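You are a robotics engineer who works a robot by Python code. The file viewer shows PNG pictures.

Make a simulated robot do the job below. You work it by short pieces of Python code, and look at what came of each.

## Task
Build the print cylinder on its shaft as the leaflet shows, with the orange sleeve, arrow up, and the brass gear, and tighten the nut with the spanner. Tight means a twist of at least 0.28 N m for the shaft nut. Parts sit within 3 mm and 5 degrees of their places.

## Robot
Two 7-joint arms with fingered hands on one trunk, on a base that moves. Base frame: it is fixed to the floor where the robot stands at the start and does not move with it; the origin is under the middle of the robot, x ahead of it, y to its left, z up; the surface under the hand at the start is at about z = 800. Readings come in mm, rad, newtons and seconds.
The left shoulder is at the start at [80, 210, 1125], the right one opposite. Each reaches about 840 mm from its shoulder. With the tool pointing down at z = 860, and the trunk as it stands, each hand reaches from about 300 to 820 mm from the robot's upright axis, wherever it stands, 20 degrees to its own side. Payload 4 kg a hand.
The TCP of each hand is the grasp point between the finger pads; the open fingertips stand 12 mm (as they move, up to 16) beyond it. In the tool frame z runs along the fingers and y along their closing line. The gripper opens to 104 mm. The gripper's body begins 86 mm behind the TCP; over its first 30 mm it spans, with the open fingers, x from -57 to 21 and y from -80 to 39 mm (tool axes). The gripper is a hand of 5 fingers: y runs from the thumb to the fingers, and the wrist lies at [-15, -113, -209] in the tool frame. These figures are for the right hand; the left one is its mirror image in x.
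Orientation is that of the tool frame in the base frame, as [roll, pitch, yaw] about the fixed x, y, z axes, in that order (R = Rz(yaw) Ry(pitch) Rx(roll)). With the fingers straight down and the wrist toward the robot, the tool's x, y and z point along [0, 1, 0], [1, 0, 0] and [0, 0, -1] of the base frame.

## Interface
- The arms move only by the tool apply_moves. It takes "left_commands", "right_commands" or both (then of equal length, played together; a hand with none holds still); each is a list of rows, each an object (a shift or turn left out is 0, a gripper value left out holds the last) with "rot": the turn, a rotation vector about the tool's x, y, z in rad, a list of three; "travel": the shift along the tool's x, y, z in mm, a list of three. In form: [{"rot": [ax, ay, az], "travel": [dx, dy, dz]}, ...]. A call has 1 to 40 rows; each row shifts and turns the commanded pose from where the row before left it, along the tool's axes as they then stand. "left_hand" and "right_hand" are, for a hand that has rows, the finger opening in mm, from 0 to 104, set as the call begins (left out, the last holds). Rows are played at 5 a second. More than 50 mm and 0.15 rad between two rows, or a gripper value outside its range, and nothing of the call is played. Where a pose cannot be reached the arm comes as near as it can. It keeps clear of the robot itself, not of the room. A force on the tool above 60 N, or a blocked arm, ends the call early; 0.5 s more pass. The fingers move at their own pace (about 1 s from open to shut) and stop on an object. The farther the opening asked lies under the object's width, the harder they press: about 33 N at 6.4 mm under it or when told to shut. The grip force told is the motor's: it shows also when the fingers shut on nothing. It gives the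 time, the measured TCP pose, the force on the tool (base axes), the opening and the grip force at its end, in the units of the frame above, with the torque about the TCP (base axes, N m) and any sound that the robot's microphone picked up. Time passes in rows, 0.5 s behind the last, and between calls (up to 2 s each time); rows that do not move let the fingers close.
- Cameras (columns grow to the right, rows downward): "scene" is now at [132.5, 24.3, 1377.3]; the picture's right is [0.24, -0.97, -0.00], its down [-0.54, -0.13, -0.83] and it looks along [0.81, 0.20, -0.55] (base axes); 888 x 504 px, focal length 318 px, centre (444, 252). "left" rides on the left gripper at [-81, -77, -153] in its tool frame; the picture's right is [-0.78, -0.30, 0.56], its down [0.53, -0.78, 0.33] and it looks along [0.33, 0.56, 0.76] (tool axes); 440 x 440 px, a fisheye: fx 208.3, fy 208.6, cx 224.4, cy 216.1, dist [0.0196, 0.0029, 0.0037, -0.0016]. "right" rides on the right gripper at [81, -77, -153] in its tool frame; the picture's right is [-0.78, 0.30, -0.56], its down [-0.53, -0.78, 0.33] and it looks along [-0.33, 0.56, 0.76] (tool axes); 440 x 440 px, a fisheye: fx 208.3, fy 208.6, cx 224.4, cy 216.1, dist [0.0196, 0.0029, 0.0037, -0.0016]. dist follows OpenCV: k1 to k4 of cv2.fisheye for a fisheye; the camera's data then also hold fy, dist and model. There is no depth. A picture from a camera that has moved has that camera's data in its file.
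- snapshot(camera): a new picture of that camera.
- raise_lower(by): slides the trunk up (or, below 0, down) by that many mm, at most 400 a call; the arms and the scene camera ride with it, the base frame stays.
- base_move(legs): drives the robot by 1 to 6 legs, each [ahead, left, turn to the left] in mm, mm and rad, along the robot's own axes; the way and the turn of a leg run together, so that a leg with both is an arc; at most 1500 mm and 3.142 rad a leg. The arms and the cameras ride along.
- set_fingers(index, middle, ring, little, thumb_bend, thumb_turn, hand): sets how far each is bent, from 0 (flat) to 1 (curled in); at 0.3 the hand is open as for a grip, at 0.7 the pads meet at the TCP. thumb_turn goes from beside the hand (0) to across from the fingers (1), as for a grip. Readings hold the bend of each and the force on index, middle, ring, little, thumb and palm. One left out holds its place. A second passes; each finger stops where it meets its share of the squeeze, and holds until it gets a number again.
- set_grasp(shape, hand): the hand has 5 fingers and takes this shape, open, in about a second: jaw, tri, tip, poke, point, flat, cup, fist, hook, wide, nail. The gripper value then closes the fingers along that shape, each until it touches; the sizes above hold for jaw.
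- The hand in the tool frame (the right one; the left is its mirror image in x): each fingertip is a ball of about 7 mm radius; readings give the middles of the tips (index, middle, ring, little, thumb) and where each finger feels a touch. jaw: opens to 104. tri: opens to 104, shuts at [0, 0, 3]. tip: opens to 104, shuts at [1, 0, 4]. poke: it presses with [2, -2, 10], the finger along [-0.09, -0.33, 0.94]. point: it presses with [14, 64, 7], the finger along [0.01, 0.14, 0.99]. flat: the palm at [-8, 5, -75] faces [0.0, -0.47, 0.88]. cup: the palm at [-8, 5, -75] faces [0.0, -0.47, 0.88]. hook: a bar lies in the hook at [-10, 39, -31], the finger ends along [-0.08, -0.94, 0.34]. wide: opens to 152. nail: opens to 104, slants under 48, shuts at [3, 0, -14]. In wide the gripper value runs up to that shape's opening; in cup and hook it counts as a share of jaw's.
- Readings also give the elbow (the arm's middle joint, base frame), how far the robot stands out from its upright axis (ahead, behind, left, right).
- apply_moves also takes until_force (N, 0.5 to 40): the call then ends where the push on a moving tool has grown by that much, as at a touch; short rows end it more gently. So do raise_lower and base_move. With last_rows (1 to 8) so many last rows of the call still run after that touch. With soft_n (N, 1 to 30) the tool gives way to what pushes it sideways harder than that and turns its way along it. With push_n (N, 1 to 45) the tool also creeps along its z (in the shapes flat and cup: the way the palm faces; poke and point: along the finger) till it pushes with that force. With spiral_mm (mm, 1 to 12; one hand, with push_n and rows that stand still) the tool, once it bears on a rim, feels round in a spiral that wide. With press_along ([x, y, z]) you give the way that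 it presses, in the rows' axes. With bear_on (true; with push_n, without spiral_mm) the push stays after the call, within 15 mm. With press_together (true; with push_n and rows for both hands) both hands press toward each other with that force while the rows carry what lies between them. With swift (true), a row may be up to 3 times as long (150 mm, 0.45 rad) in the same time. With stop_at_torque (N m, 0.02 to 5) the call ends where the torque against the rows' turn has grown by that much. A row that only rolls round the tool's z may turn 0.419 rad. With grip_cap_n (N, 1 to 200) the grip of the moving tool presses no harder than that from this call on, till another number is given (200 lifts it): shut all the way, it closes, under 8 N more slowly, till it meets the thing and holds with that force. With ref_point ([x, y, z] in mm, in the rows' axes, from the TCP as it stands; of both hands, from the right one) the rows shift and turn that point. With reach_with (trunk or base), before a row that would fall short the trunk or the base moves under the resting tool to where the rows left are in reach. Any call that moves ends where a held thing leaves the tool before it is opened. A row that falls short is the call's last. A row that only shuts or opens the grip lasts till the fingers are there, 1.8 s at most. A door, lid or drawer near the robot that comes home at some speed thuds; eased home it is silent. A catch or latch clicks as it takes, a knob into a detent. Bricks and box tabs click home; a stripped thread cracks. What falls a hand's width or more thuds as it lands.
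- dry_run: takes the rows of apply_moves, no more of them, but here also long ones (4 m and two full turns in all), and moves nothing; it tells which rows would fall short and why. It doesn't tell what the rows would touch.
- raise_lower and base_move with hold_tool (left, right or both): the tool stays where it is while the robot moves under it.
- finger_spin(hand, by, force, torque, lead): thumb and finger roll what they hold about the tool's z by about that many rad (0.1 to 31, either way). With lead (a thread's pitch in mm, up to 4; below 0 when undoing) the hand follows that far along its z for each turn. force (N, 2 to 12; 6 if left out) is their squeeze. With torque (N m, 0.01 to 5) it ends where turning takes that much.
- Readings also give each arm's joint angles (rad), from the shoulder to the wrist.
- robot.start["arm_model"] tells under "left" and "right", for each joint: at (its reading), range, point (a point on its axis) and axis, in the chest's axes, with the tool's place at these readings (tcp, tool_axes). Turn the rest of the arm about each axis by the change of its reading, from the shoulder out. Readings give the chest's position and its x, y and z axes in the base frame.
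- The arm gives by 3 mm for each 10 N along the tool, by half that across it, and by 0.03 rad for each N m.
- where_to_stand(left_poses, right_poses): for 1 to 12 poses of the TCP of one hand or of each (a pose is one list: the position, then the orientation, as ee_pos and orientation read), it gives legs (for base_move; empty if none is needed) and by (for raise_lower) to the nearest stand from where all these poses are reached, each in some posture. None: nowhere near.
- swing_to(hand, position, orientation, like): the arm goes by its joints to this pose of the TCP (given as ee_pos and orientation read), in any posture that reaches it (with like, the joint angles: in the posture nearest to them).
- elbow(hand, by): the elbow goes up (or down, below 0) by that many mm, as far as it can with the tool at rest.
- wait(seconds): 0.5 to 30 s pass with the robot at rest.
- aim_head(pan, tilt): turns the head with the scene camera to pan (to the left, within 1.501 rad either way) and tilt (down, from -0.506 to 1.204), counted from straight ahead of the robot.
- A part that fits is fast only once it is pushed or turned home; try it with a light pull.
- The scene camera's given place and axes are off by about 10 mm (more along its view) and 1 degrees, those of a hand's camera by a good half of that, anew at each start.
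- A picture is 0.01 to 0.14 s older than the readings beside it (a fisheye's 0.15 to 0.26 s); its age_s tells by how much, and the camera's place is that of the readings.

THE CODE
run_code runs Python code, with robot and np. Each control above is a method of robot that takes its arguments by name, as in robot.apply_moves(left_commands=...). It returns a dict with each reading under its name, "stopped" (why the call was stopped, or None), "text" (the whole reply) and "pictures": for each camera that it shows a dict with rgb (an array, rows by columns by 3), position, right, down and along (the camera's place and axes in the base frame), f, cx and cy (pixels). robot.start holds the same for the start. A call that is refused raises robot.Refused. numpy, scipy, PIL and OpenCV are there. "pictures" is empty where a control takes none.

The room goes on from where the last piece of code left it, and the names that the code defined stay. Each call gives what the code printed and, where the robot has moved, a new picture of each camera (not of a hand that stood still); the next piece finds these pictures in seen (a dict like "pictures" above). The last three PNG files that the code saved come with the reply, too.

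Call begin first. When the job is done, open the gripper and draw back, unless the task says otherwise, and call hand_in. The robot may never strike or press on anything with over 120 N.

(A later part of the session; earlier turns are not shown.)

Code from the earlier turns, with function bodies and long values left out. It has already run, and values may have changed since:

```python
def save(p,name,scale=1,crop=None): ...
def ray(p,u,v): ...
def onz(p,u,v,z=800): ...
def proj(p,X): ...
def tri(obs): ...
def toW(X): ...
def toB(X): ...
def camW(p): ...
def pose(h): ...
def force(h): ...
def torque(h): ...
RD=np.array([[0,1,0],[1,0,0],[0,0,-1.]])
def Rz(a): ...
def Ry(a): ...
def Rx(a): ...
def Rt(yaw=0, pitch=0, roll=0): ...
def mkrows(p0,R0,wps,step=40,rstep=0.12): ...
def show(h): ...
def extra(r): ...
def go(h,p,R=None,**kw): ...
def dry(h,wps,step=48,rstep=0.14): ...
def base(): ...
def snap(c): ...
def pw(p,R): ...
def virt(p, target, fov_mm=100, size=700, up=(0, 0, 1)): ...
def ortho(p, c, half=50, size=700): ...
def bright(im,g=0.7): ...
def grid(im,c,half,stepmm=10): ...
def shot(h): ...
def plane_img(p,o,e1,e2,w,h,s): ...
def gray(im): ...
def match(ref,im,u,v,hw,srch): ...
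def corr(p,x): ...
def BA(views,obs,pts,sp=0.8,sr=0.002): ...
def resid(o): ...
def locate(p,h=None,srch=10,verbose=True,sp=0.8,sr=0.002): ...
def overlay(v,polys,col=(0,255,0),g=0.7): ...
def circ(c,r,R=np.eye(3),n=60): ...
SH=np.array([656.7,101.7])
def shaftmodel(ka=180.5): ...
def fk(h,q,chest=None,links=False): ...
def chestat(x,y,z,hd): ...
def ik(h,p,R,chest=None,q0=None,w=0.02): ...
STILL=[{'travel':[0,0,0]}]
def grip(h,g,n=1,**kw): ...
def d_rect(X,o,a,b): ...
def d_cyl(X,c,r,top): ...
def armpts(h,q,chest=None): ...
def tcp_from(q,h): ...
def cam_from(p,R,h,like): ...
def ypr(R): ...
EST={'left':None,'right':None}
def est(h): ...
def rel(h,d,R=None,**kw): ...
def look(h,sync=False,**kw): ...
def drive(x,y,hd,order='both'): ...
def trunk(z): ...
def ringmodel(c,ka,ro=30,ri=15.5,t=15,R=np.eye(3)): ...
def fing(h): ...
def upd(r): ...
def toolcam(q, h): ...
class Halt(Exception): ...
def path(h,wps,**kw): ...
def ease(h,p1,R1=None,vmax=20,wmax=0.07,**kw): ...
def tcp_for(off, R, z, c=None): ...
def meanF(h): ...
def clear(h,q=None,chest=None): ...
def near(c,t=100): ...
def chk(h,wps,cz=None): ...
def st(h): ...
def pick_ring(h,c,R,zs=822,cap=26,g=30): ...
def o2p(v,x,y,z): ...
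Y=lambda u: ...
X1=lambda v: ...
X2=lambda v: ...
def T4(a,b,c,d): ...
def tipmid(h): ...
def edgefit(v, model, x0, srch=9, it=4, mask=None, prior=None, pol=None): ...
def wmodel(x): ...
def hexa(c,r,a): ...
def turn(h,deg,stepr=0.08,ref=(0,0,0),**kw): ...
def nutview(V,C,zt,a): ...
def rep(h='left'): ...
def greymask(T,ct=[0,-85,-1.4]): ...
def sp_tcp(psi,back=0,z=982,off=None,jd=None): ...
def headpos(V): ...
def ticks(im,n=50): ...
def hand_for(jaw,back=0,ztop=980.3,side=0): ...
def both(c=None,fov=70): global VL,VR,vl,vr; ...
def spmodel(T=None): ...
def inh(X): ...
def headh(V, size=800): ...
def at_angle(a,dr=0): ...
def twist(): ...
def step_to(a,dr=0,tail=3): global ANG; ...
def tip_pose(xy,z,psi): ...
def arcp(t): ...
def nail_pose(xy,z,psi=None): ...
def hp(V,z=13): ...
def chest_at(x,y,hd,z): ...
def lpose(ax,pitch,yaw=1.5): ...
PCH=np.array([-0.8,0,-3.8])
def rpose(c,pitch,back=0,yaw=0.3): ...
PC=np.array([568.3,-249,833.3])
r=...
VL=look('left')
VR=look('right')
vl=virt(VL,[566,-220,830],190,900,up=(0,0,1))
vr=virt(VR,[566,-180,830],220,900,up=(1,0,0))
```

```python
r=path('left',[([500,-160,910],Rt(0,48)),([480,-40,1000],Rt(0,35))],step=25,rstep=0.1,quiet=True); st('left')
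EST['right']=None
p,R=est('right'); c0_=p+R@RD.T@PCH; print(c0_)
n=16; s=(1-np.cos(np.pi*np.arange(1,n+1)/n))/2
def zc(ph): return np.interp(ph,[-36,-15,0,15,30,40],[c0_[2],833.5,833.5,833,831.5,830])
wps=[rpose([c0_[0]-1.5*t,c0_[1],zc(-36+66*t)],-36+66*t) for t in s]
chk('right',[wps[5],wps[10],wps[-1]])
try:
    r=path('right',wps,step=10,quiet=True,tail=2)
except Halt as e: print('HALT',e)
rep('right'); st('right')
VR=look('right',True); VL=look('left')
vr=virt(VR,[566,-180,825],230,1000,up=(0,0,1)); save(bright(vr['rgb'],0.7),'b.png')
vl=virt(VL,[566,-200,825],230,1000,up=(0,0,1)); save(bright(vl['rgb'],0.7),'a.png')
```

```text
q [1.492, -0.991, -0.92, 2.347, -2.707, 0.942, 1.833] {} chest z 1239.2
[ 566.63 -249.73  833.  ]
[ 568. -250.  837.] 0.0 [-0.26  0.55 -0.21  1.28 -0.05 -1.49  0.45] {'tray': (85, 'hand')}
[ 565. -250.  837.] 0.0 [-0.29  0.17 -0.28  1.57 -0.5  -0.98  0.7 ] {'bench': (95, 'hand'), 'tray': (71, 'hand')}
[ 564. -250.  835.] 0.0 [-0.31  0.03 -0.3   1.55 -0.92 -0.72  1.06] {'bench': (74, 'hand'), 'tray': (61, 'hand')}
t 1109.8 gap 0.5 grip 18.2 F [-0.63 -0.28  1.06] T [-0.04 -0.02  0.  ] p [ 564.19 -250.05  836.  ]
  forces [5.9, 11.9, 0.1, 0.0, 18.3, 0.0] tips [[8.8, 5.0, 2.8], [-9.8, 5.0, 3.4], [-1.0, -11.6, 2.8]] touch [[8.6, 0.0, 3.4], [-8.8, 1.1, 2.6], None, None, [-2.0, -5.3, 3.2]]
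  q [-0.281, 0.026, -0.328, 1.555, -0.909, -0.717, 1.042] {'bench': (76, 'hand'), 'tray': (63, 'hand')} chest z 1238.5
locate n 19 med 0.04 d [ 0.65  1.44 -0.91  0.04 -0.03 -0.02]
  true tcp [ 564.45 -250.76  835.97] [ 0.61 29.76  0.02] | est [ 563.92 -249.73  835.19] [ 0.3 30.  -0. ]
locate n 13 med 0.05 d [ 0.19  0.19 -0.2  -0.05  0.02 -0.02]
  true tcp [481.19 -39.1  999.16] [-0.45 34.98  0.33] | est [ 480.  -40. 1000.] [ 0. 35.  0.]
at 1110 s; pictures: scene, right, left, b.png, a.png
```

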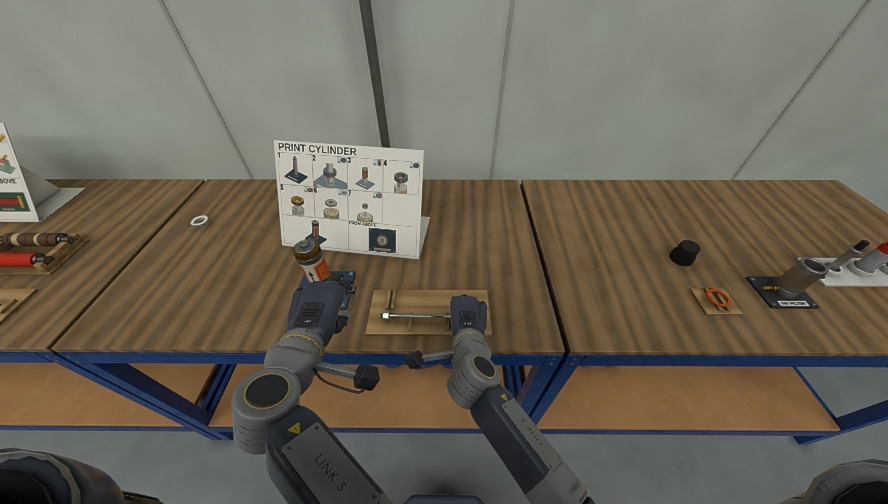

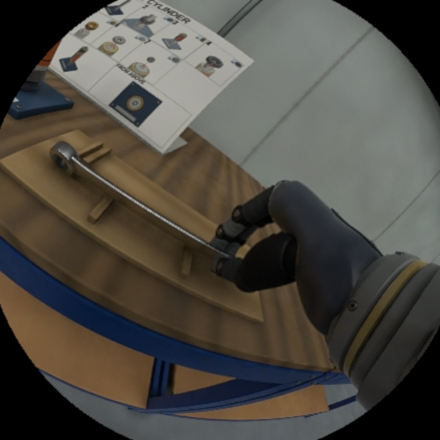

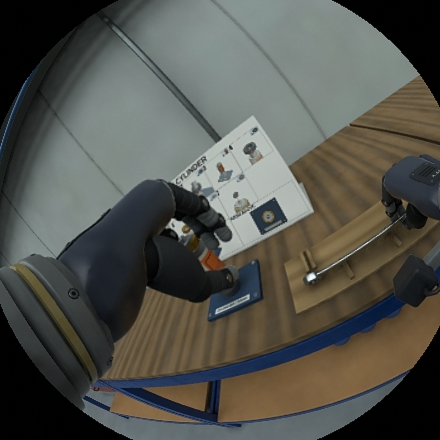

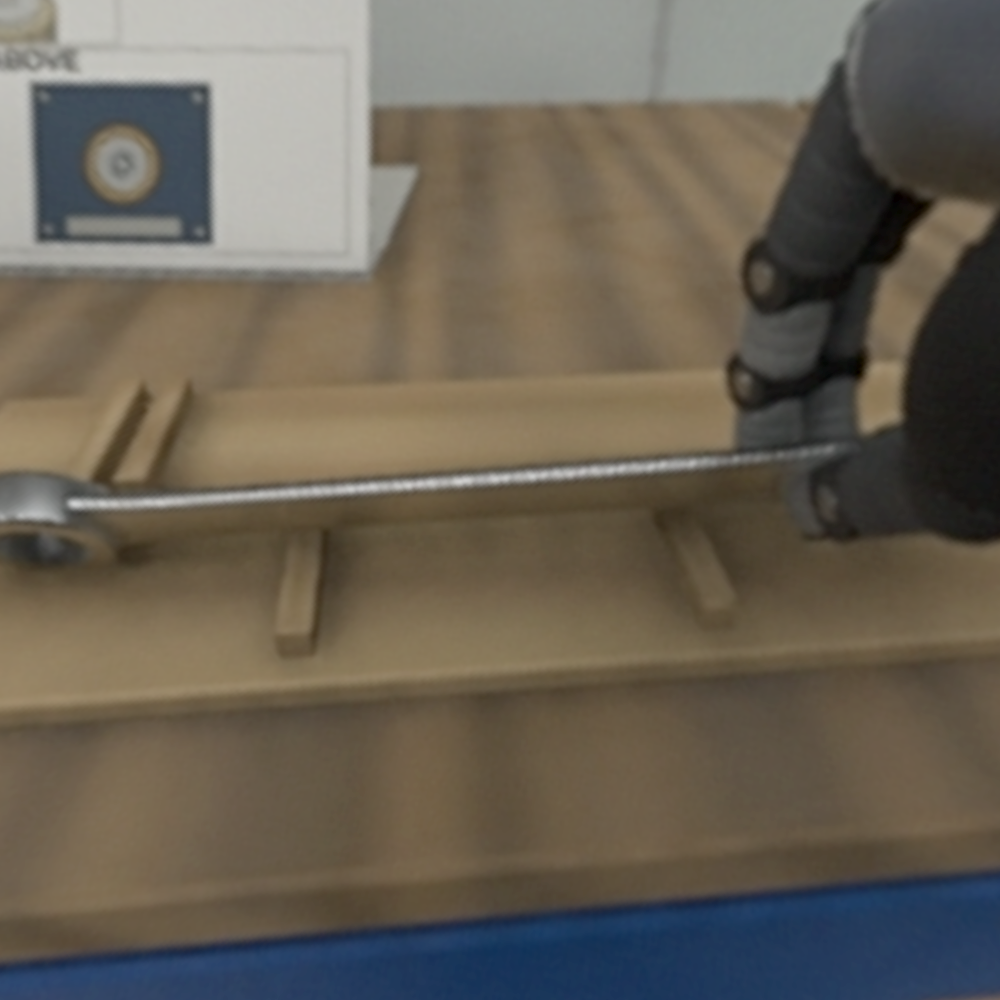

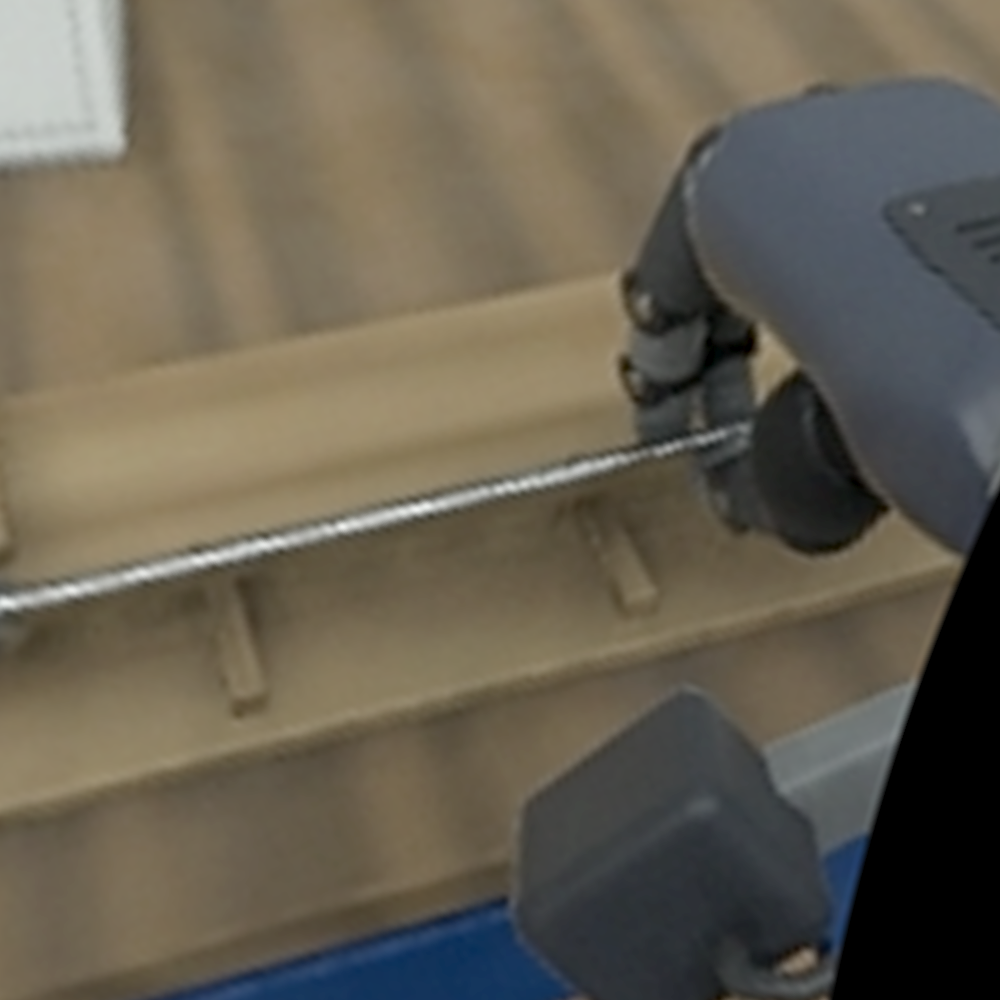

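```python
p,R=est('right'); c1=p+R@RD.T@PCH; print(c1)
wps=[rpose([c1[0]-2.5*t,c1[1],c1[2]-4.0*t],30+16*t) for t in (0.15,0.35,0.6,0.85,1)]
r=path('right',wps,step=10,quiet=True,tail=3); rep('right'); st('right')
r=grip('right',11,3,grip_cap_n=200); rep('right')
p,R=est('right')
r=path('right',[(p+[-3,0,1],R),(p+[-7,0,1.5],R),(p+[-12,0,2],R),(p+[-17,0,3],R),(p+[-23,0,6],R),(p+[-32,0,16],R),(p+[-45,0,35],R)],step=25,quiet=True,hand=15,tail=3); rep('right')
print([l for l in r['text'].split('\n') if 'sound' in l.lower()])
VR=look('right',True)
c=[560,-190,822.6]
save(grid(bright(ortho(VR,c,130,1000),0.7),c,130,20),'a.png')
```

```text
[ 565.64 -250.75  832.27]
t 1111.5 gap 2.1 grip 18.3 F [-1.16 -0.76  2.32] T [-0.05 -0.02  0.05] p [ 559.7  -248.92  830.3 ]
  forces [4.9, 13.6, 0.0, 0.1, 17.7, 0.0] tips [[7.8, 4.8, 2.9], [-9.8, 5.0, 3.4], [-1.0, -11.6, 2.8]] touch [[7.3, 0.6, 2.6], [-8.9, 0.6, 2.9], None, None, [-1.2, -6.8, 3.3]]
  q [-0.309, -0.049, -0.342, 1.401, -1.67, -0.649, 1.768] {'bench': (51, 'hand'), 'tray': (55, 'hand')} chest z 1238.5
t 1113.2 gap 10.1 grip 0.0 F [-0.3  -0.24  0.09] T [ 0.    0.03 -0.02] p [ 559.85 -248.64  829.9 ]
  forces [0.1, 0.1, 0.0, 0.0, 0.5, 0.0] tips [[8.6, 10.6, 2.9], [-9.3, 9.8, 3.6], [-0.5, -15.5, 2.7]] touch [None, None, None, None, [-1.7, -8.2, 2.5]]
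t 1115.6 gap 14.4 grip 0.1 F [-0.37 -0.14  0.48] T [ 0.03 -0.02 -0.02] p [ 516.56 -248.55  865.  ]
  forces [0.0, 0.1, 0.1, 0.0, 0.0, 0.1] tips [[7.9, 14.1, 4.3], [-9.7, 13.5, 4.0], [-0.5, -15.4, 3.3]] touch None
[]
locate n 19 med 0.04 d [ 0.37  0.09 -0.56  0.03 -0.07 -0.12]
  true tcp [ 516.53 -250.11  864.74] [ 0.29 45.85  0.14] | est [ 515.96 -250.76  866.49] [ 0.3 46.   0. ]
at 1116 s; pictures: scene, right, a.png
```

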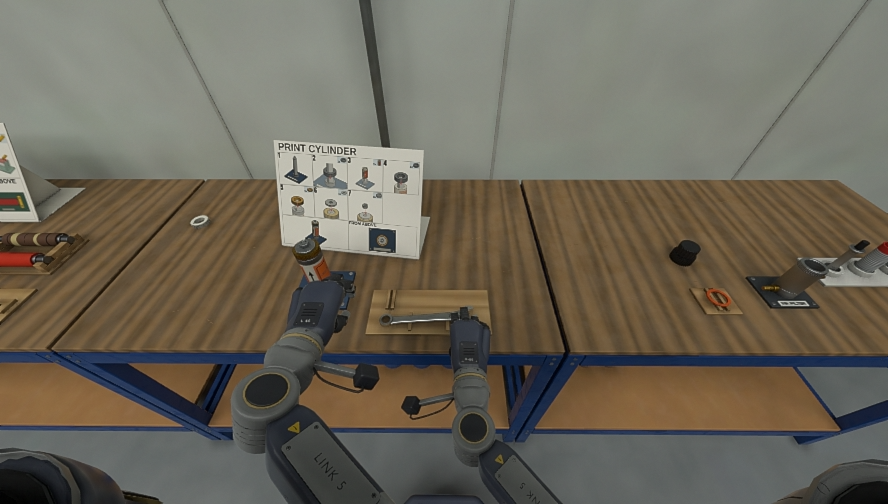

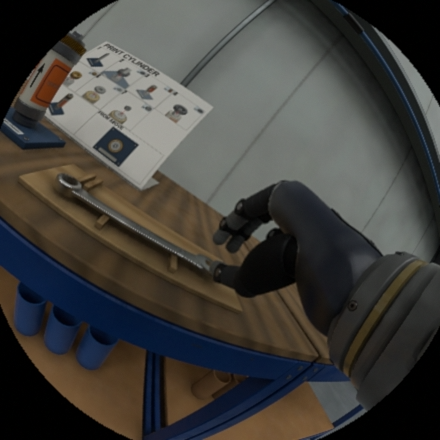

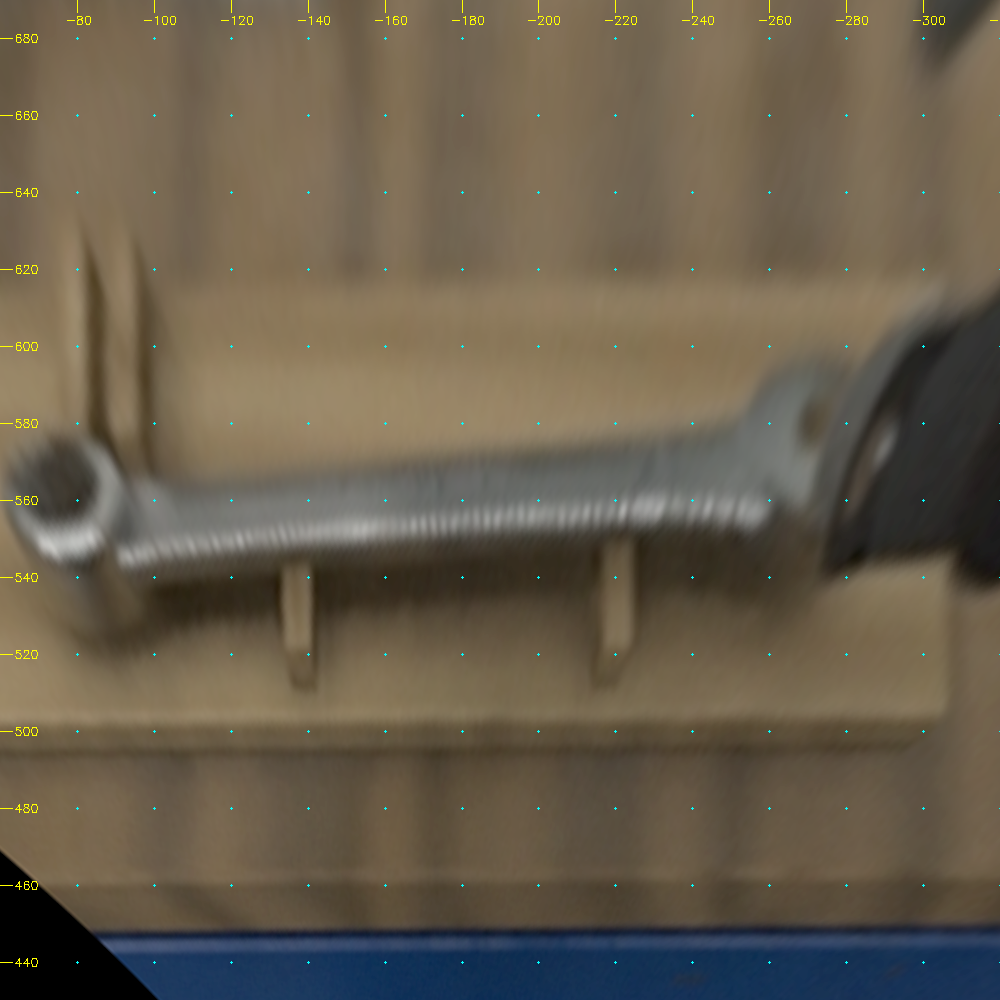

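```python
r=path('right',[([495,-290,920],Rt(0,38)),([470,-450,1020],Rt(0,15))],step=30,rstep=0.1,hand=60,quiet=True); st('right')
r=path('left',[([520,-100,960],Rt(0,10))],step=25,rstep=0.1,hand=60,quiet=True,tail=2); st('left')
V=look('left',True)
c=[560,-185,822.6]
save(grid(bright(ortho(V,c,135,1000),0.7),c,135,20),'a.png')
```

```text
q [-0.031, 0.138, 0.239, 2.381, 0.14, -1.614, -0.145] {} chest z 1238.8
  q [1.62, -1.15, -0.991, 2.311, -2.855, 0.97, 1.73] {} chest z 1241.0
locate n 12 med 0.04 d [ 0.26  0.32 -1.18 -0.08  0.02 -0.05]
  true tcp [487.2  -50.72 990.35] [-0.21 30.54  0.04] | est [487.75 -50.9  989.2 ] [-0.33 30.69 -0.  ]
at 1119 s; pictures: scene, right, left, a.png
```

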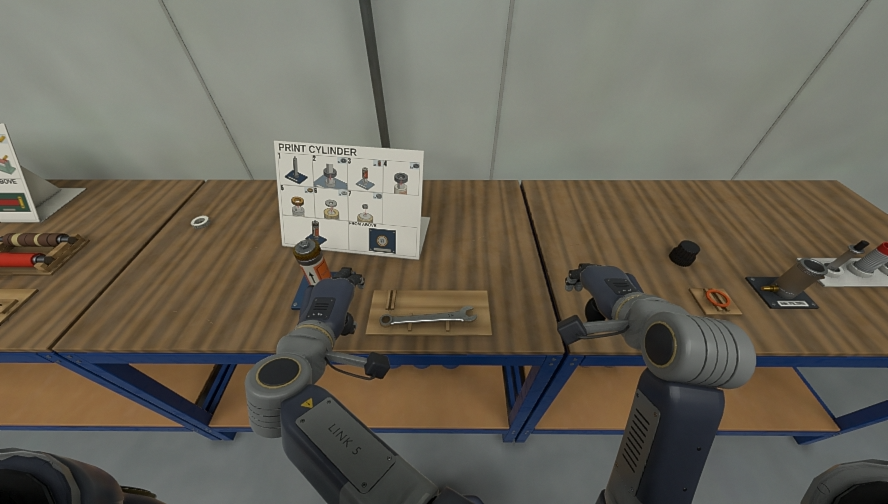

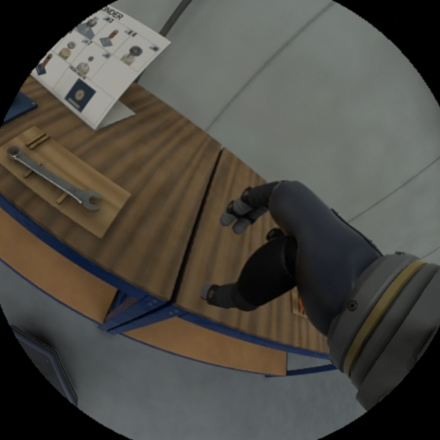

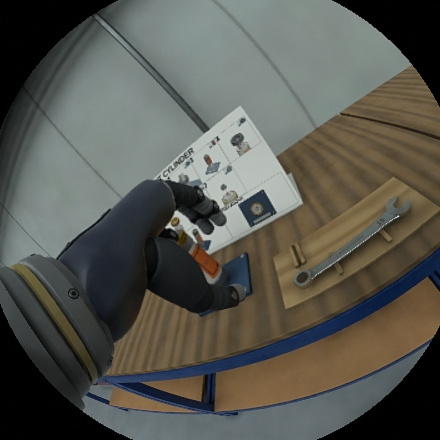

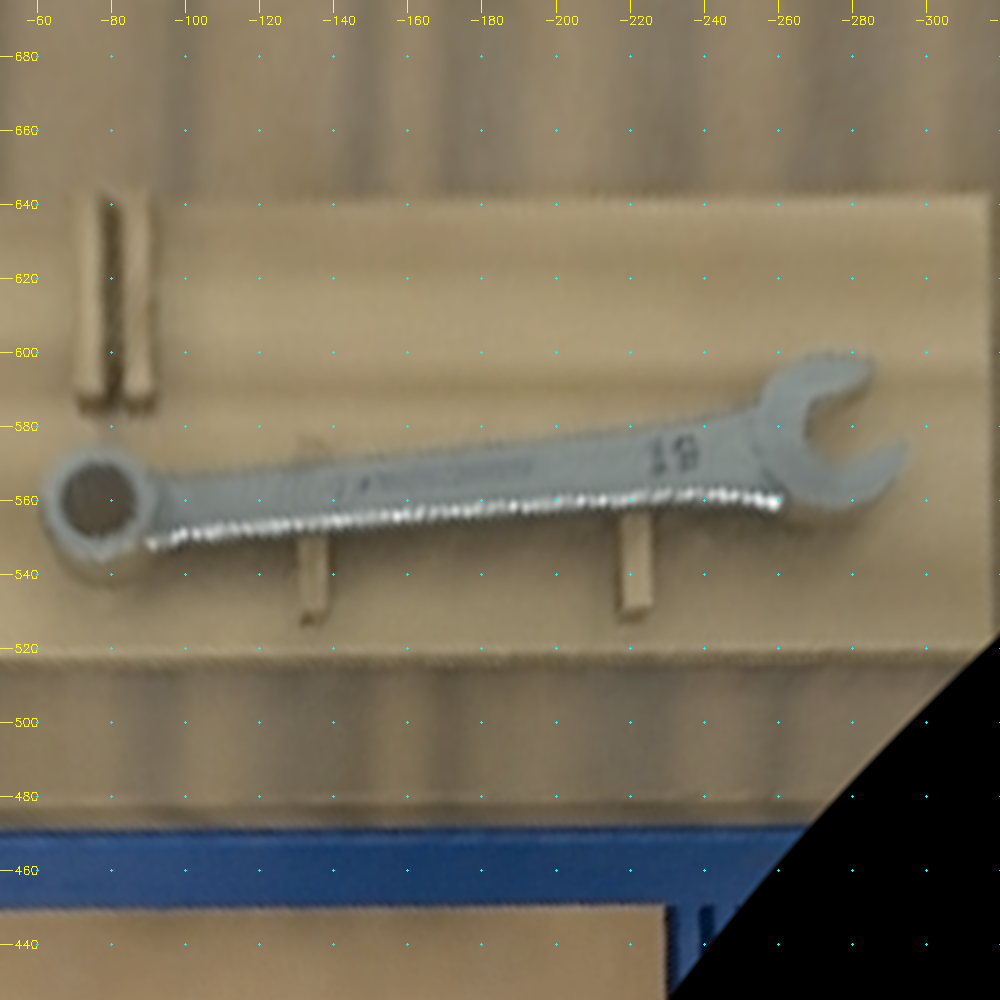

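```python
drive(-10,-220,0)
drive(-10,40,0)
show('left'); show('right')
upd(robot.aim_head(pan=0.0,tilt=0.65))
VL=look('left'); S=snap('scene')
v=virt(VL,[SH[0],SH[1],900],240,1000)
save(overlay(v,[circ([SH[0],SH[1],z],r) for z,r in ((845.5,27),(936,27),(951.5,27),(965.7,27),(971.7,21))]+[hexa([SH[0],SH[1],981.8],11,-61)]),'a.png')
save(bright(v['rgb'],0.75),'b.png')
save(bright(virt(S,[720,40,900],560,1000)['rgb'],0.85),'c.png')
```

```text
stopped None
base (array([ -10.14, -221.47, 1240.  ]), np.float64(0.23934067418061356))
stopped None
base (array([  -8.56,   38.33, 1240.4 ]), np.float64(-0.04045368669682004))
left p [434.11 205.46 989.6 ] yaw,pitch,roll [-0.69 30.69  0.13] F [0.  0.  0.1] T [ 0.04  0.01 -0.01] gap 60.0 grip 0.1 stop: None
right p [ 413.06 -194.29 1020.8 ] yaw,pitch,roll [-0.29 15.22  0.06] F [-0.58 -0.55 -0.4 ] T [-0.02  0.01 -0.01] gap 58.5 grip 0.0 stop: None
locate n 21 med 0.04 d [-0.61 -0.19  0.25 -0.01 -0.04 -0.1 ]
  true tcp [434.03 207.61 990.28] [-0.45 30.54  0.02] | est [434.77 208.41 990.4 ] [-0.6  30.69  0.07]
at 1124 s; pictures: scene, right, left, a.png, b.png, c.png
```

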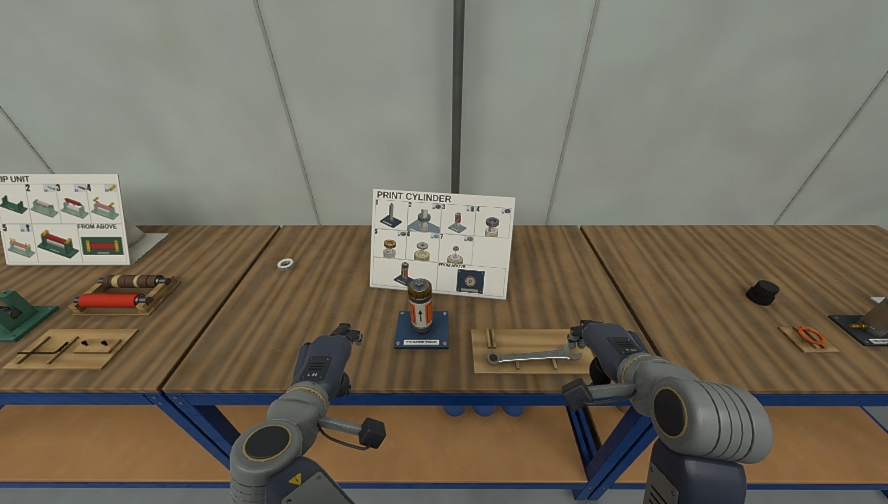

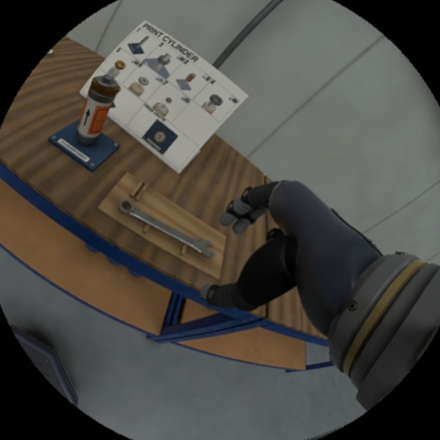

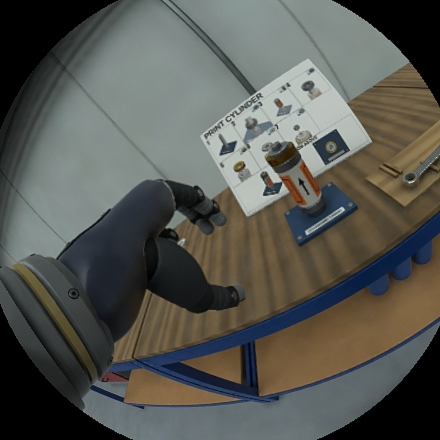

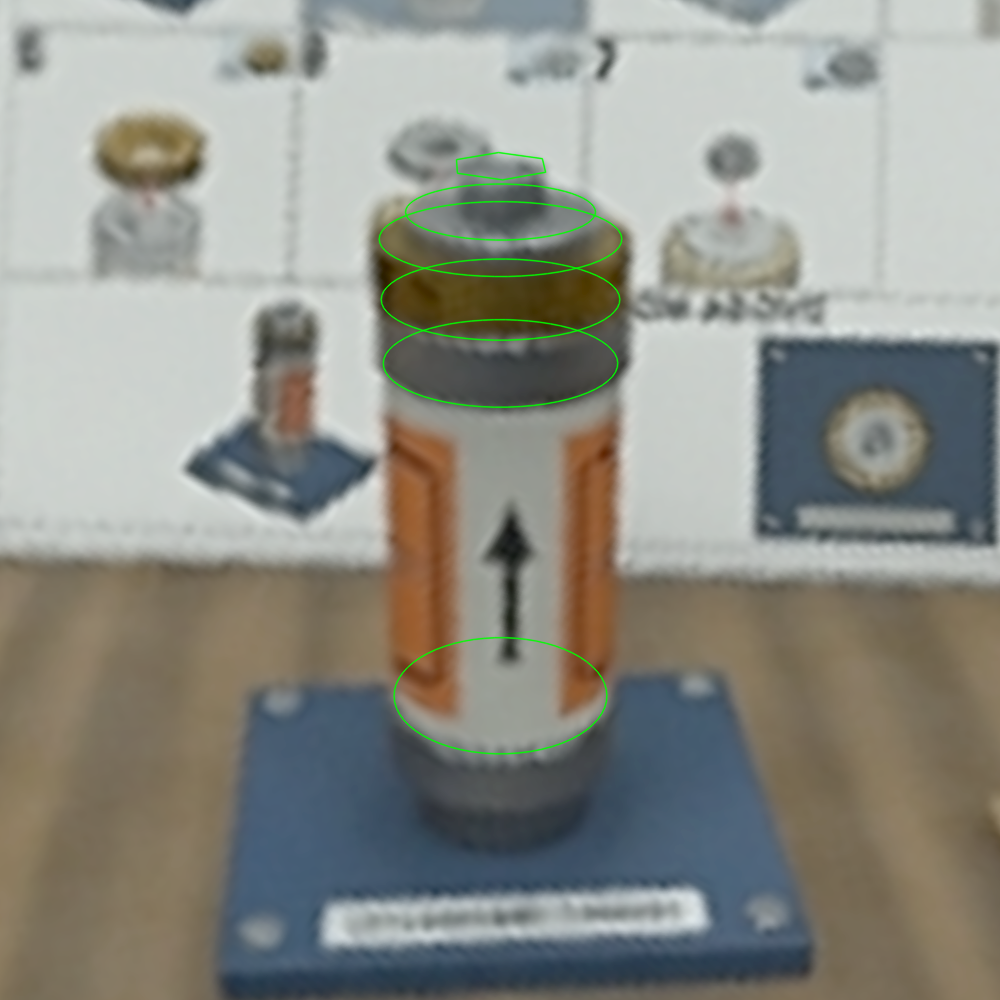

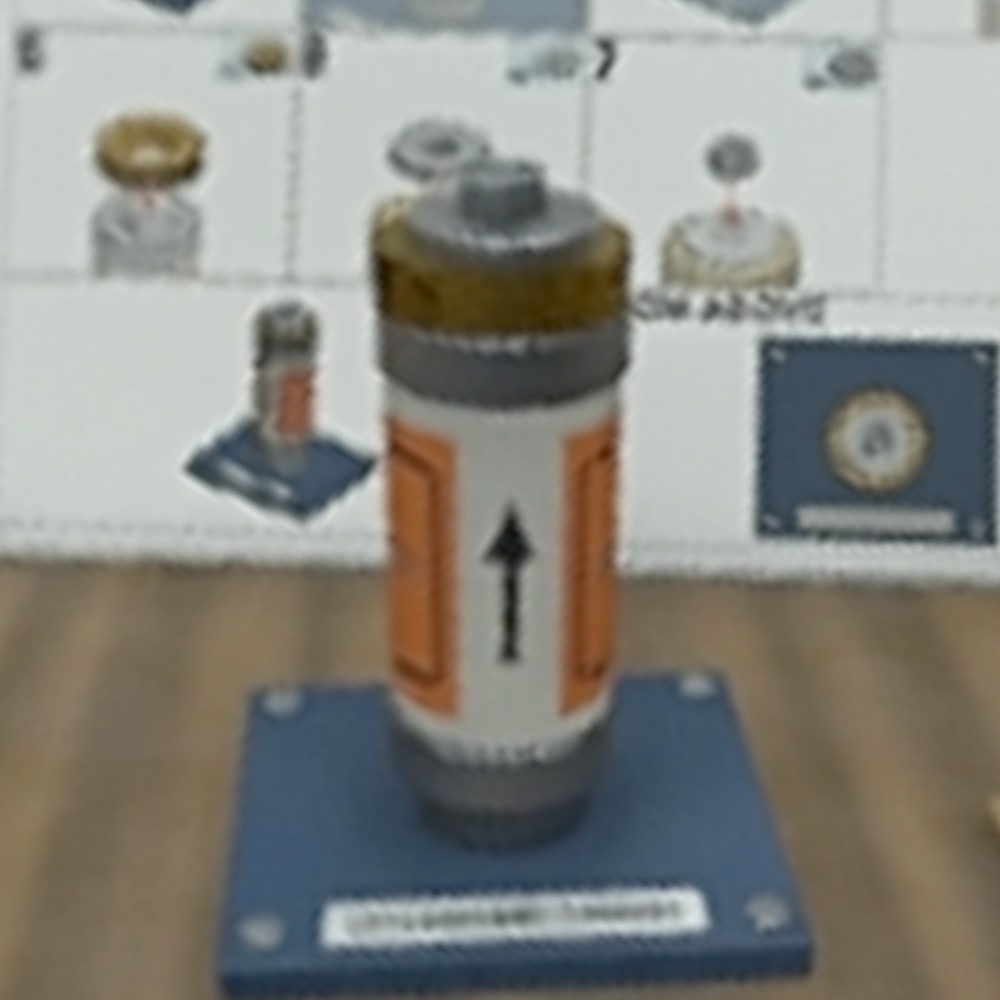

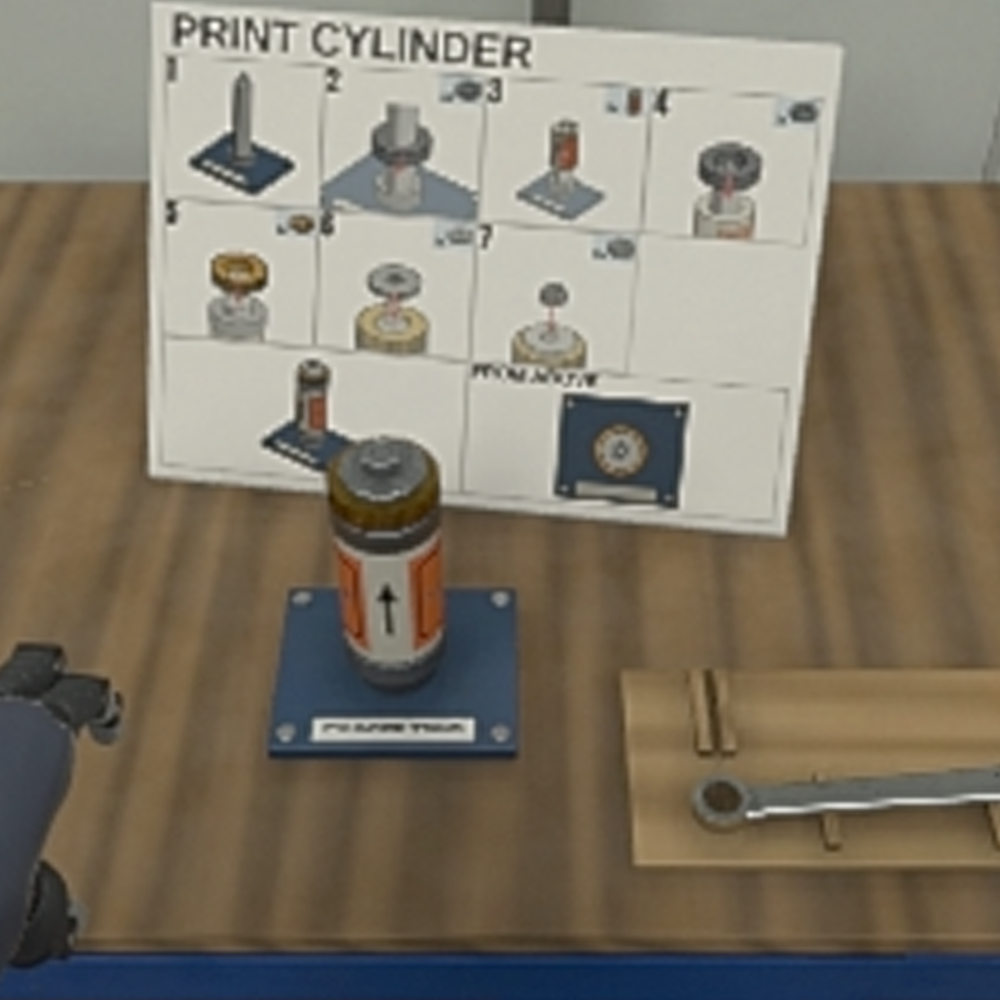

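Request:
hand_in()

```text
Handed in.
```

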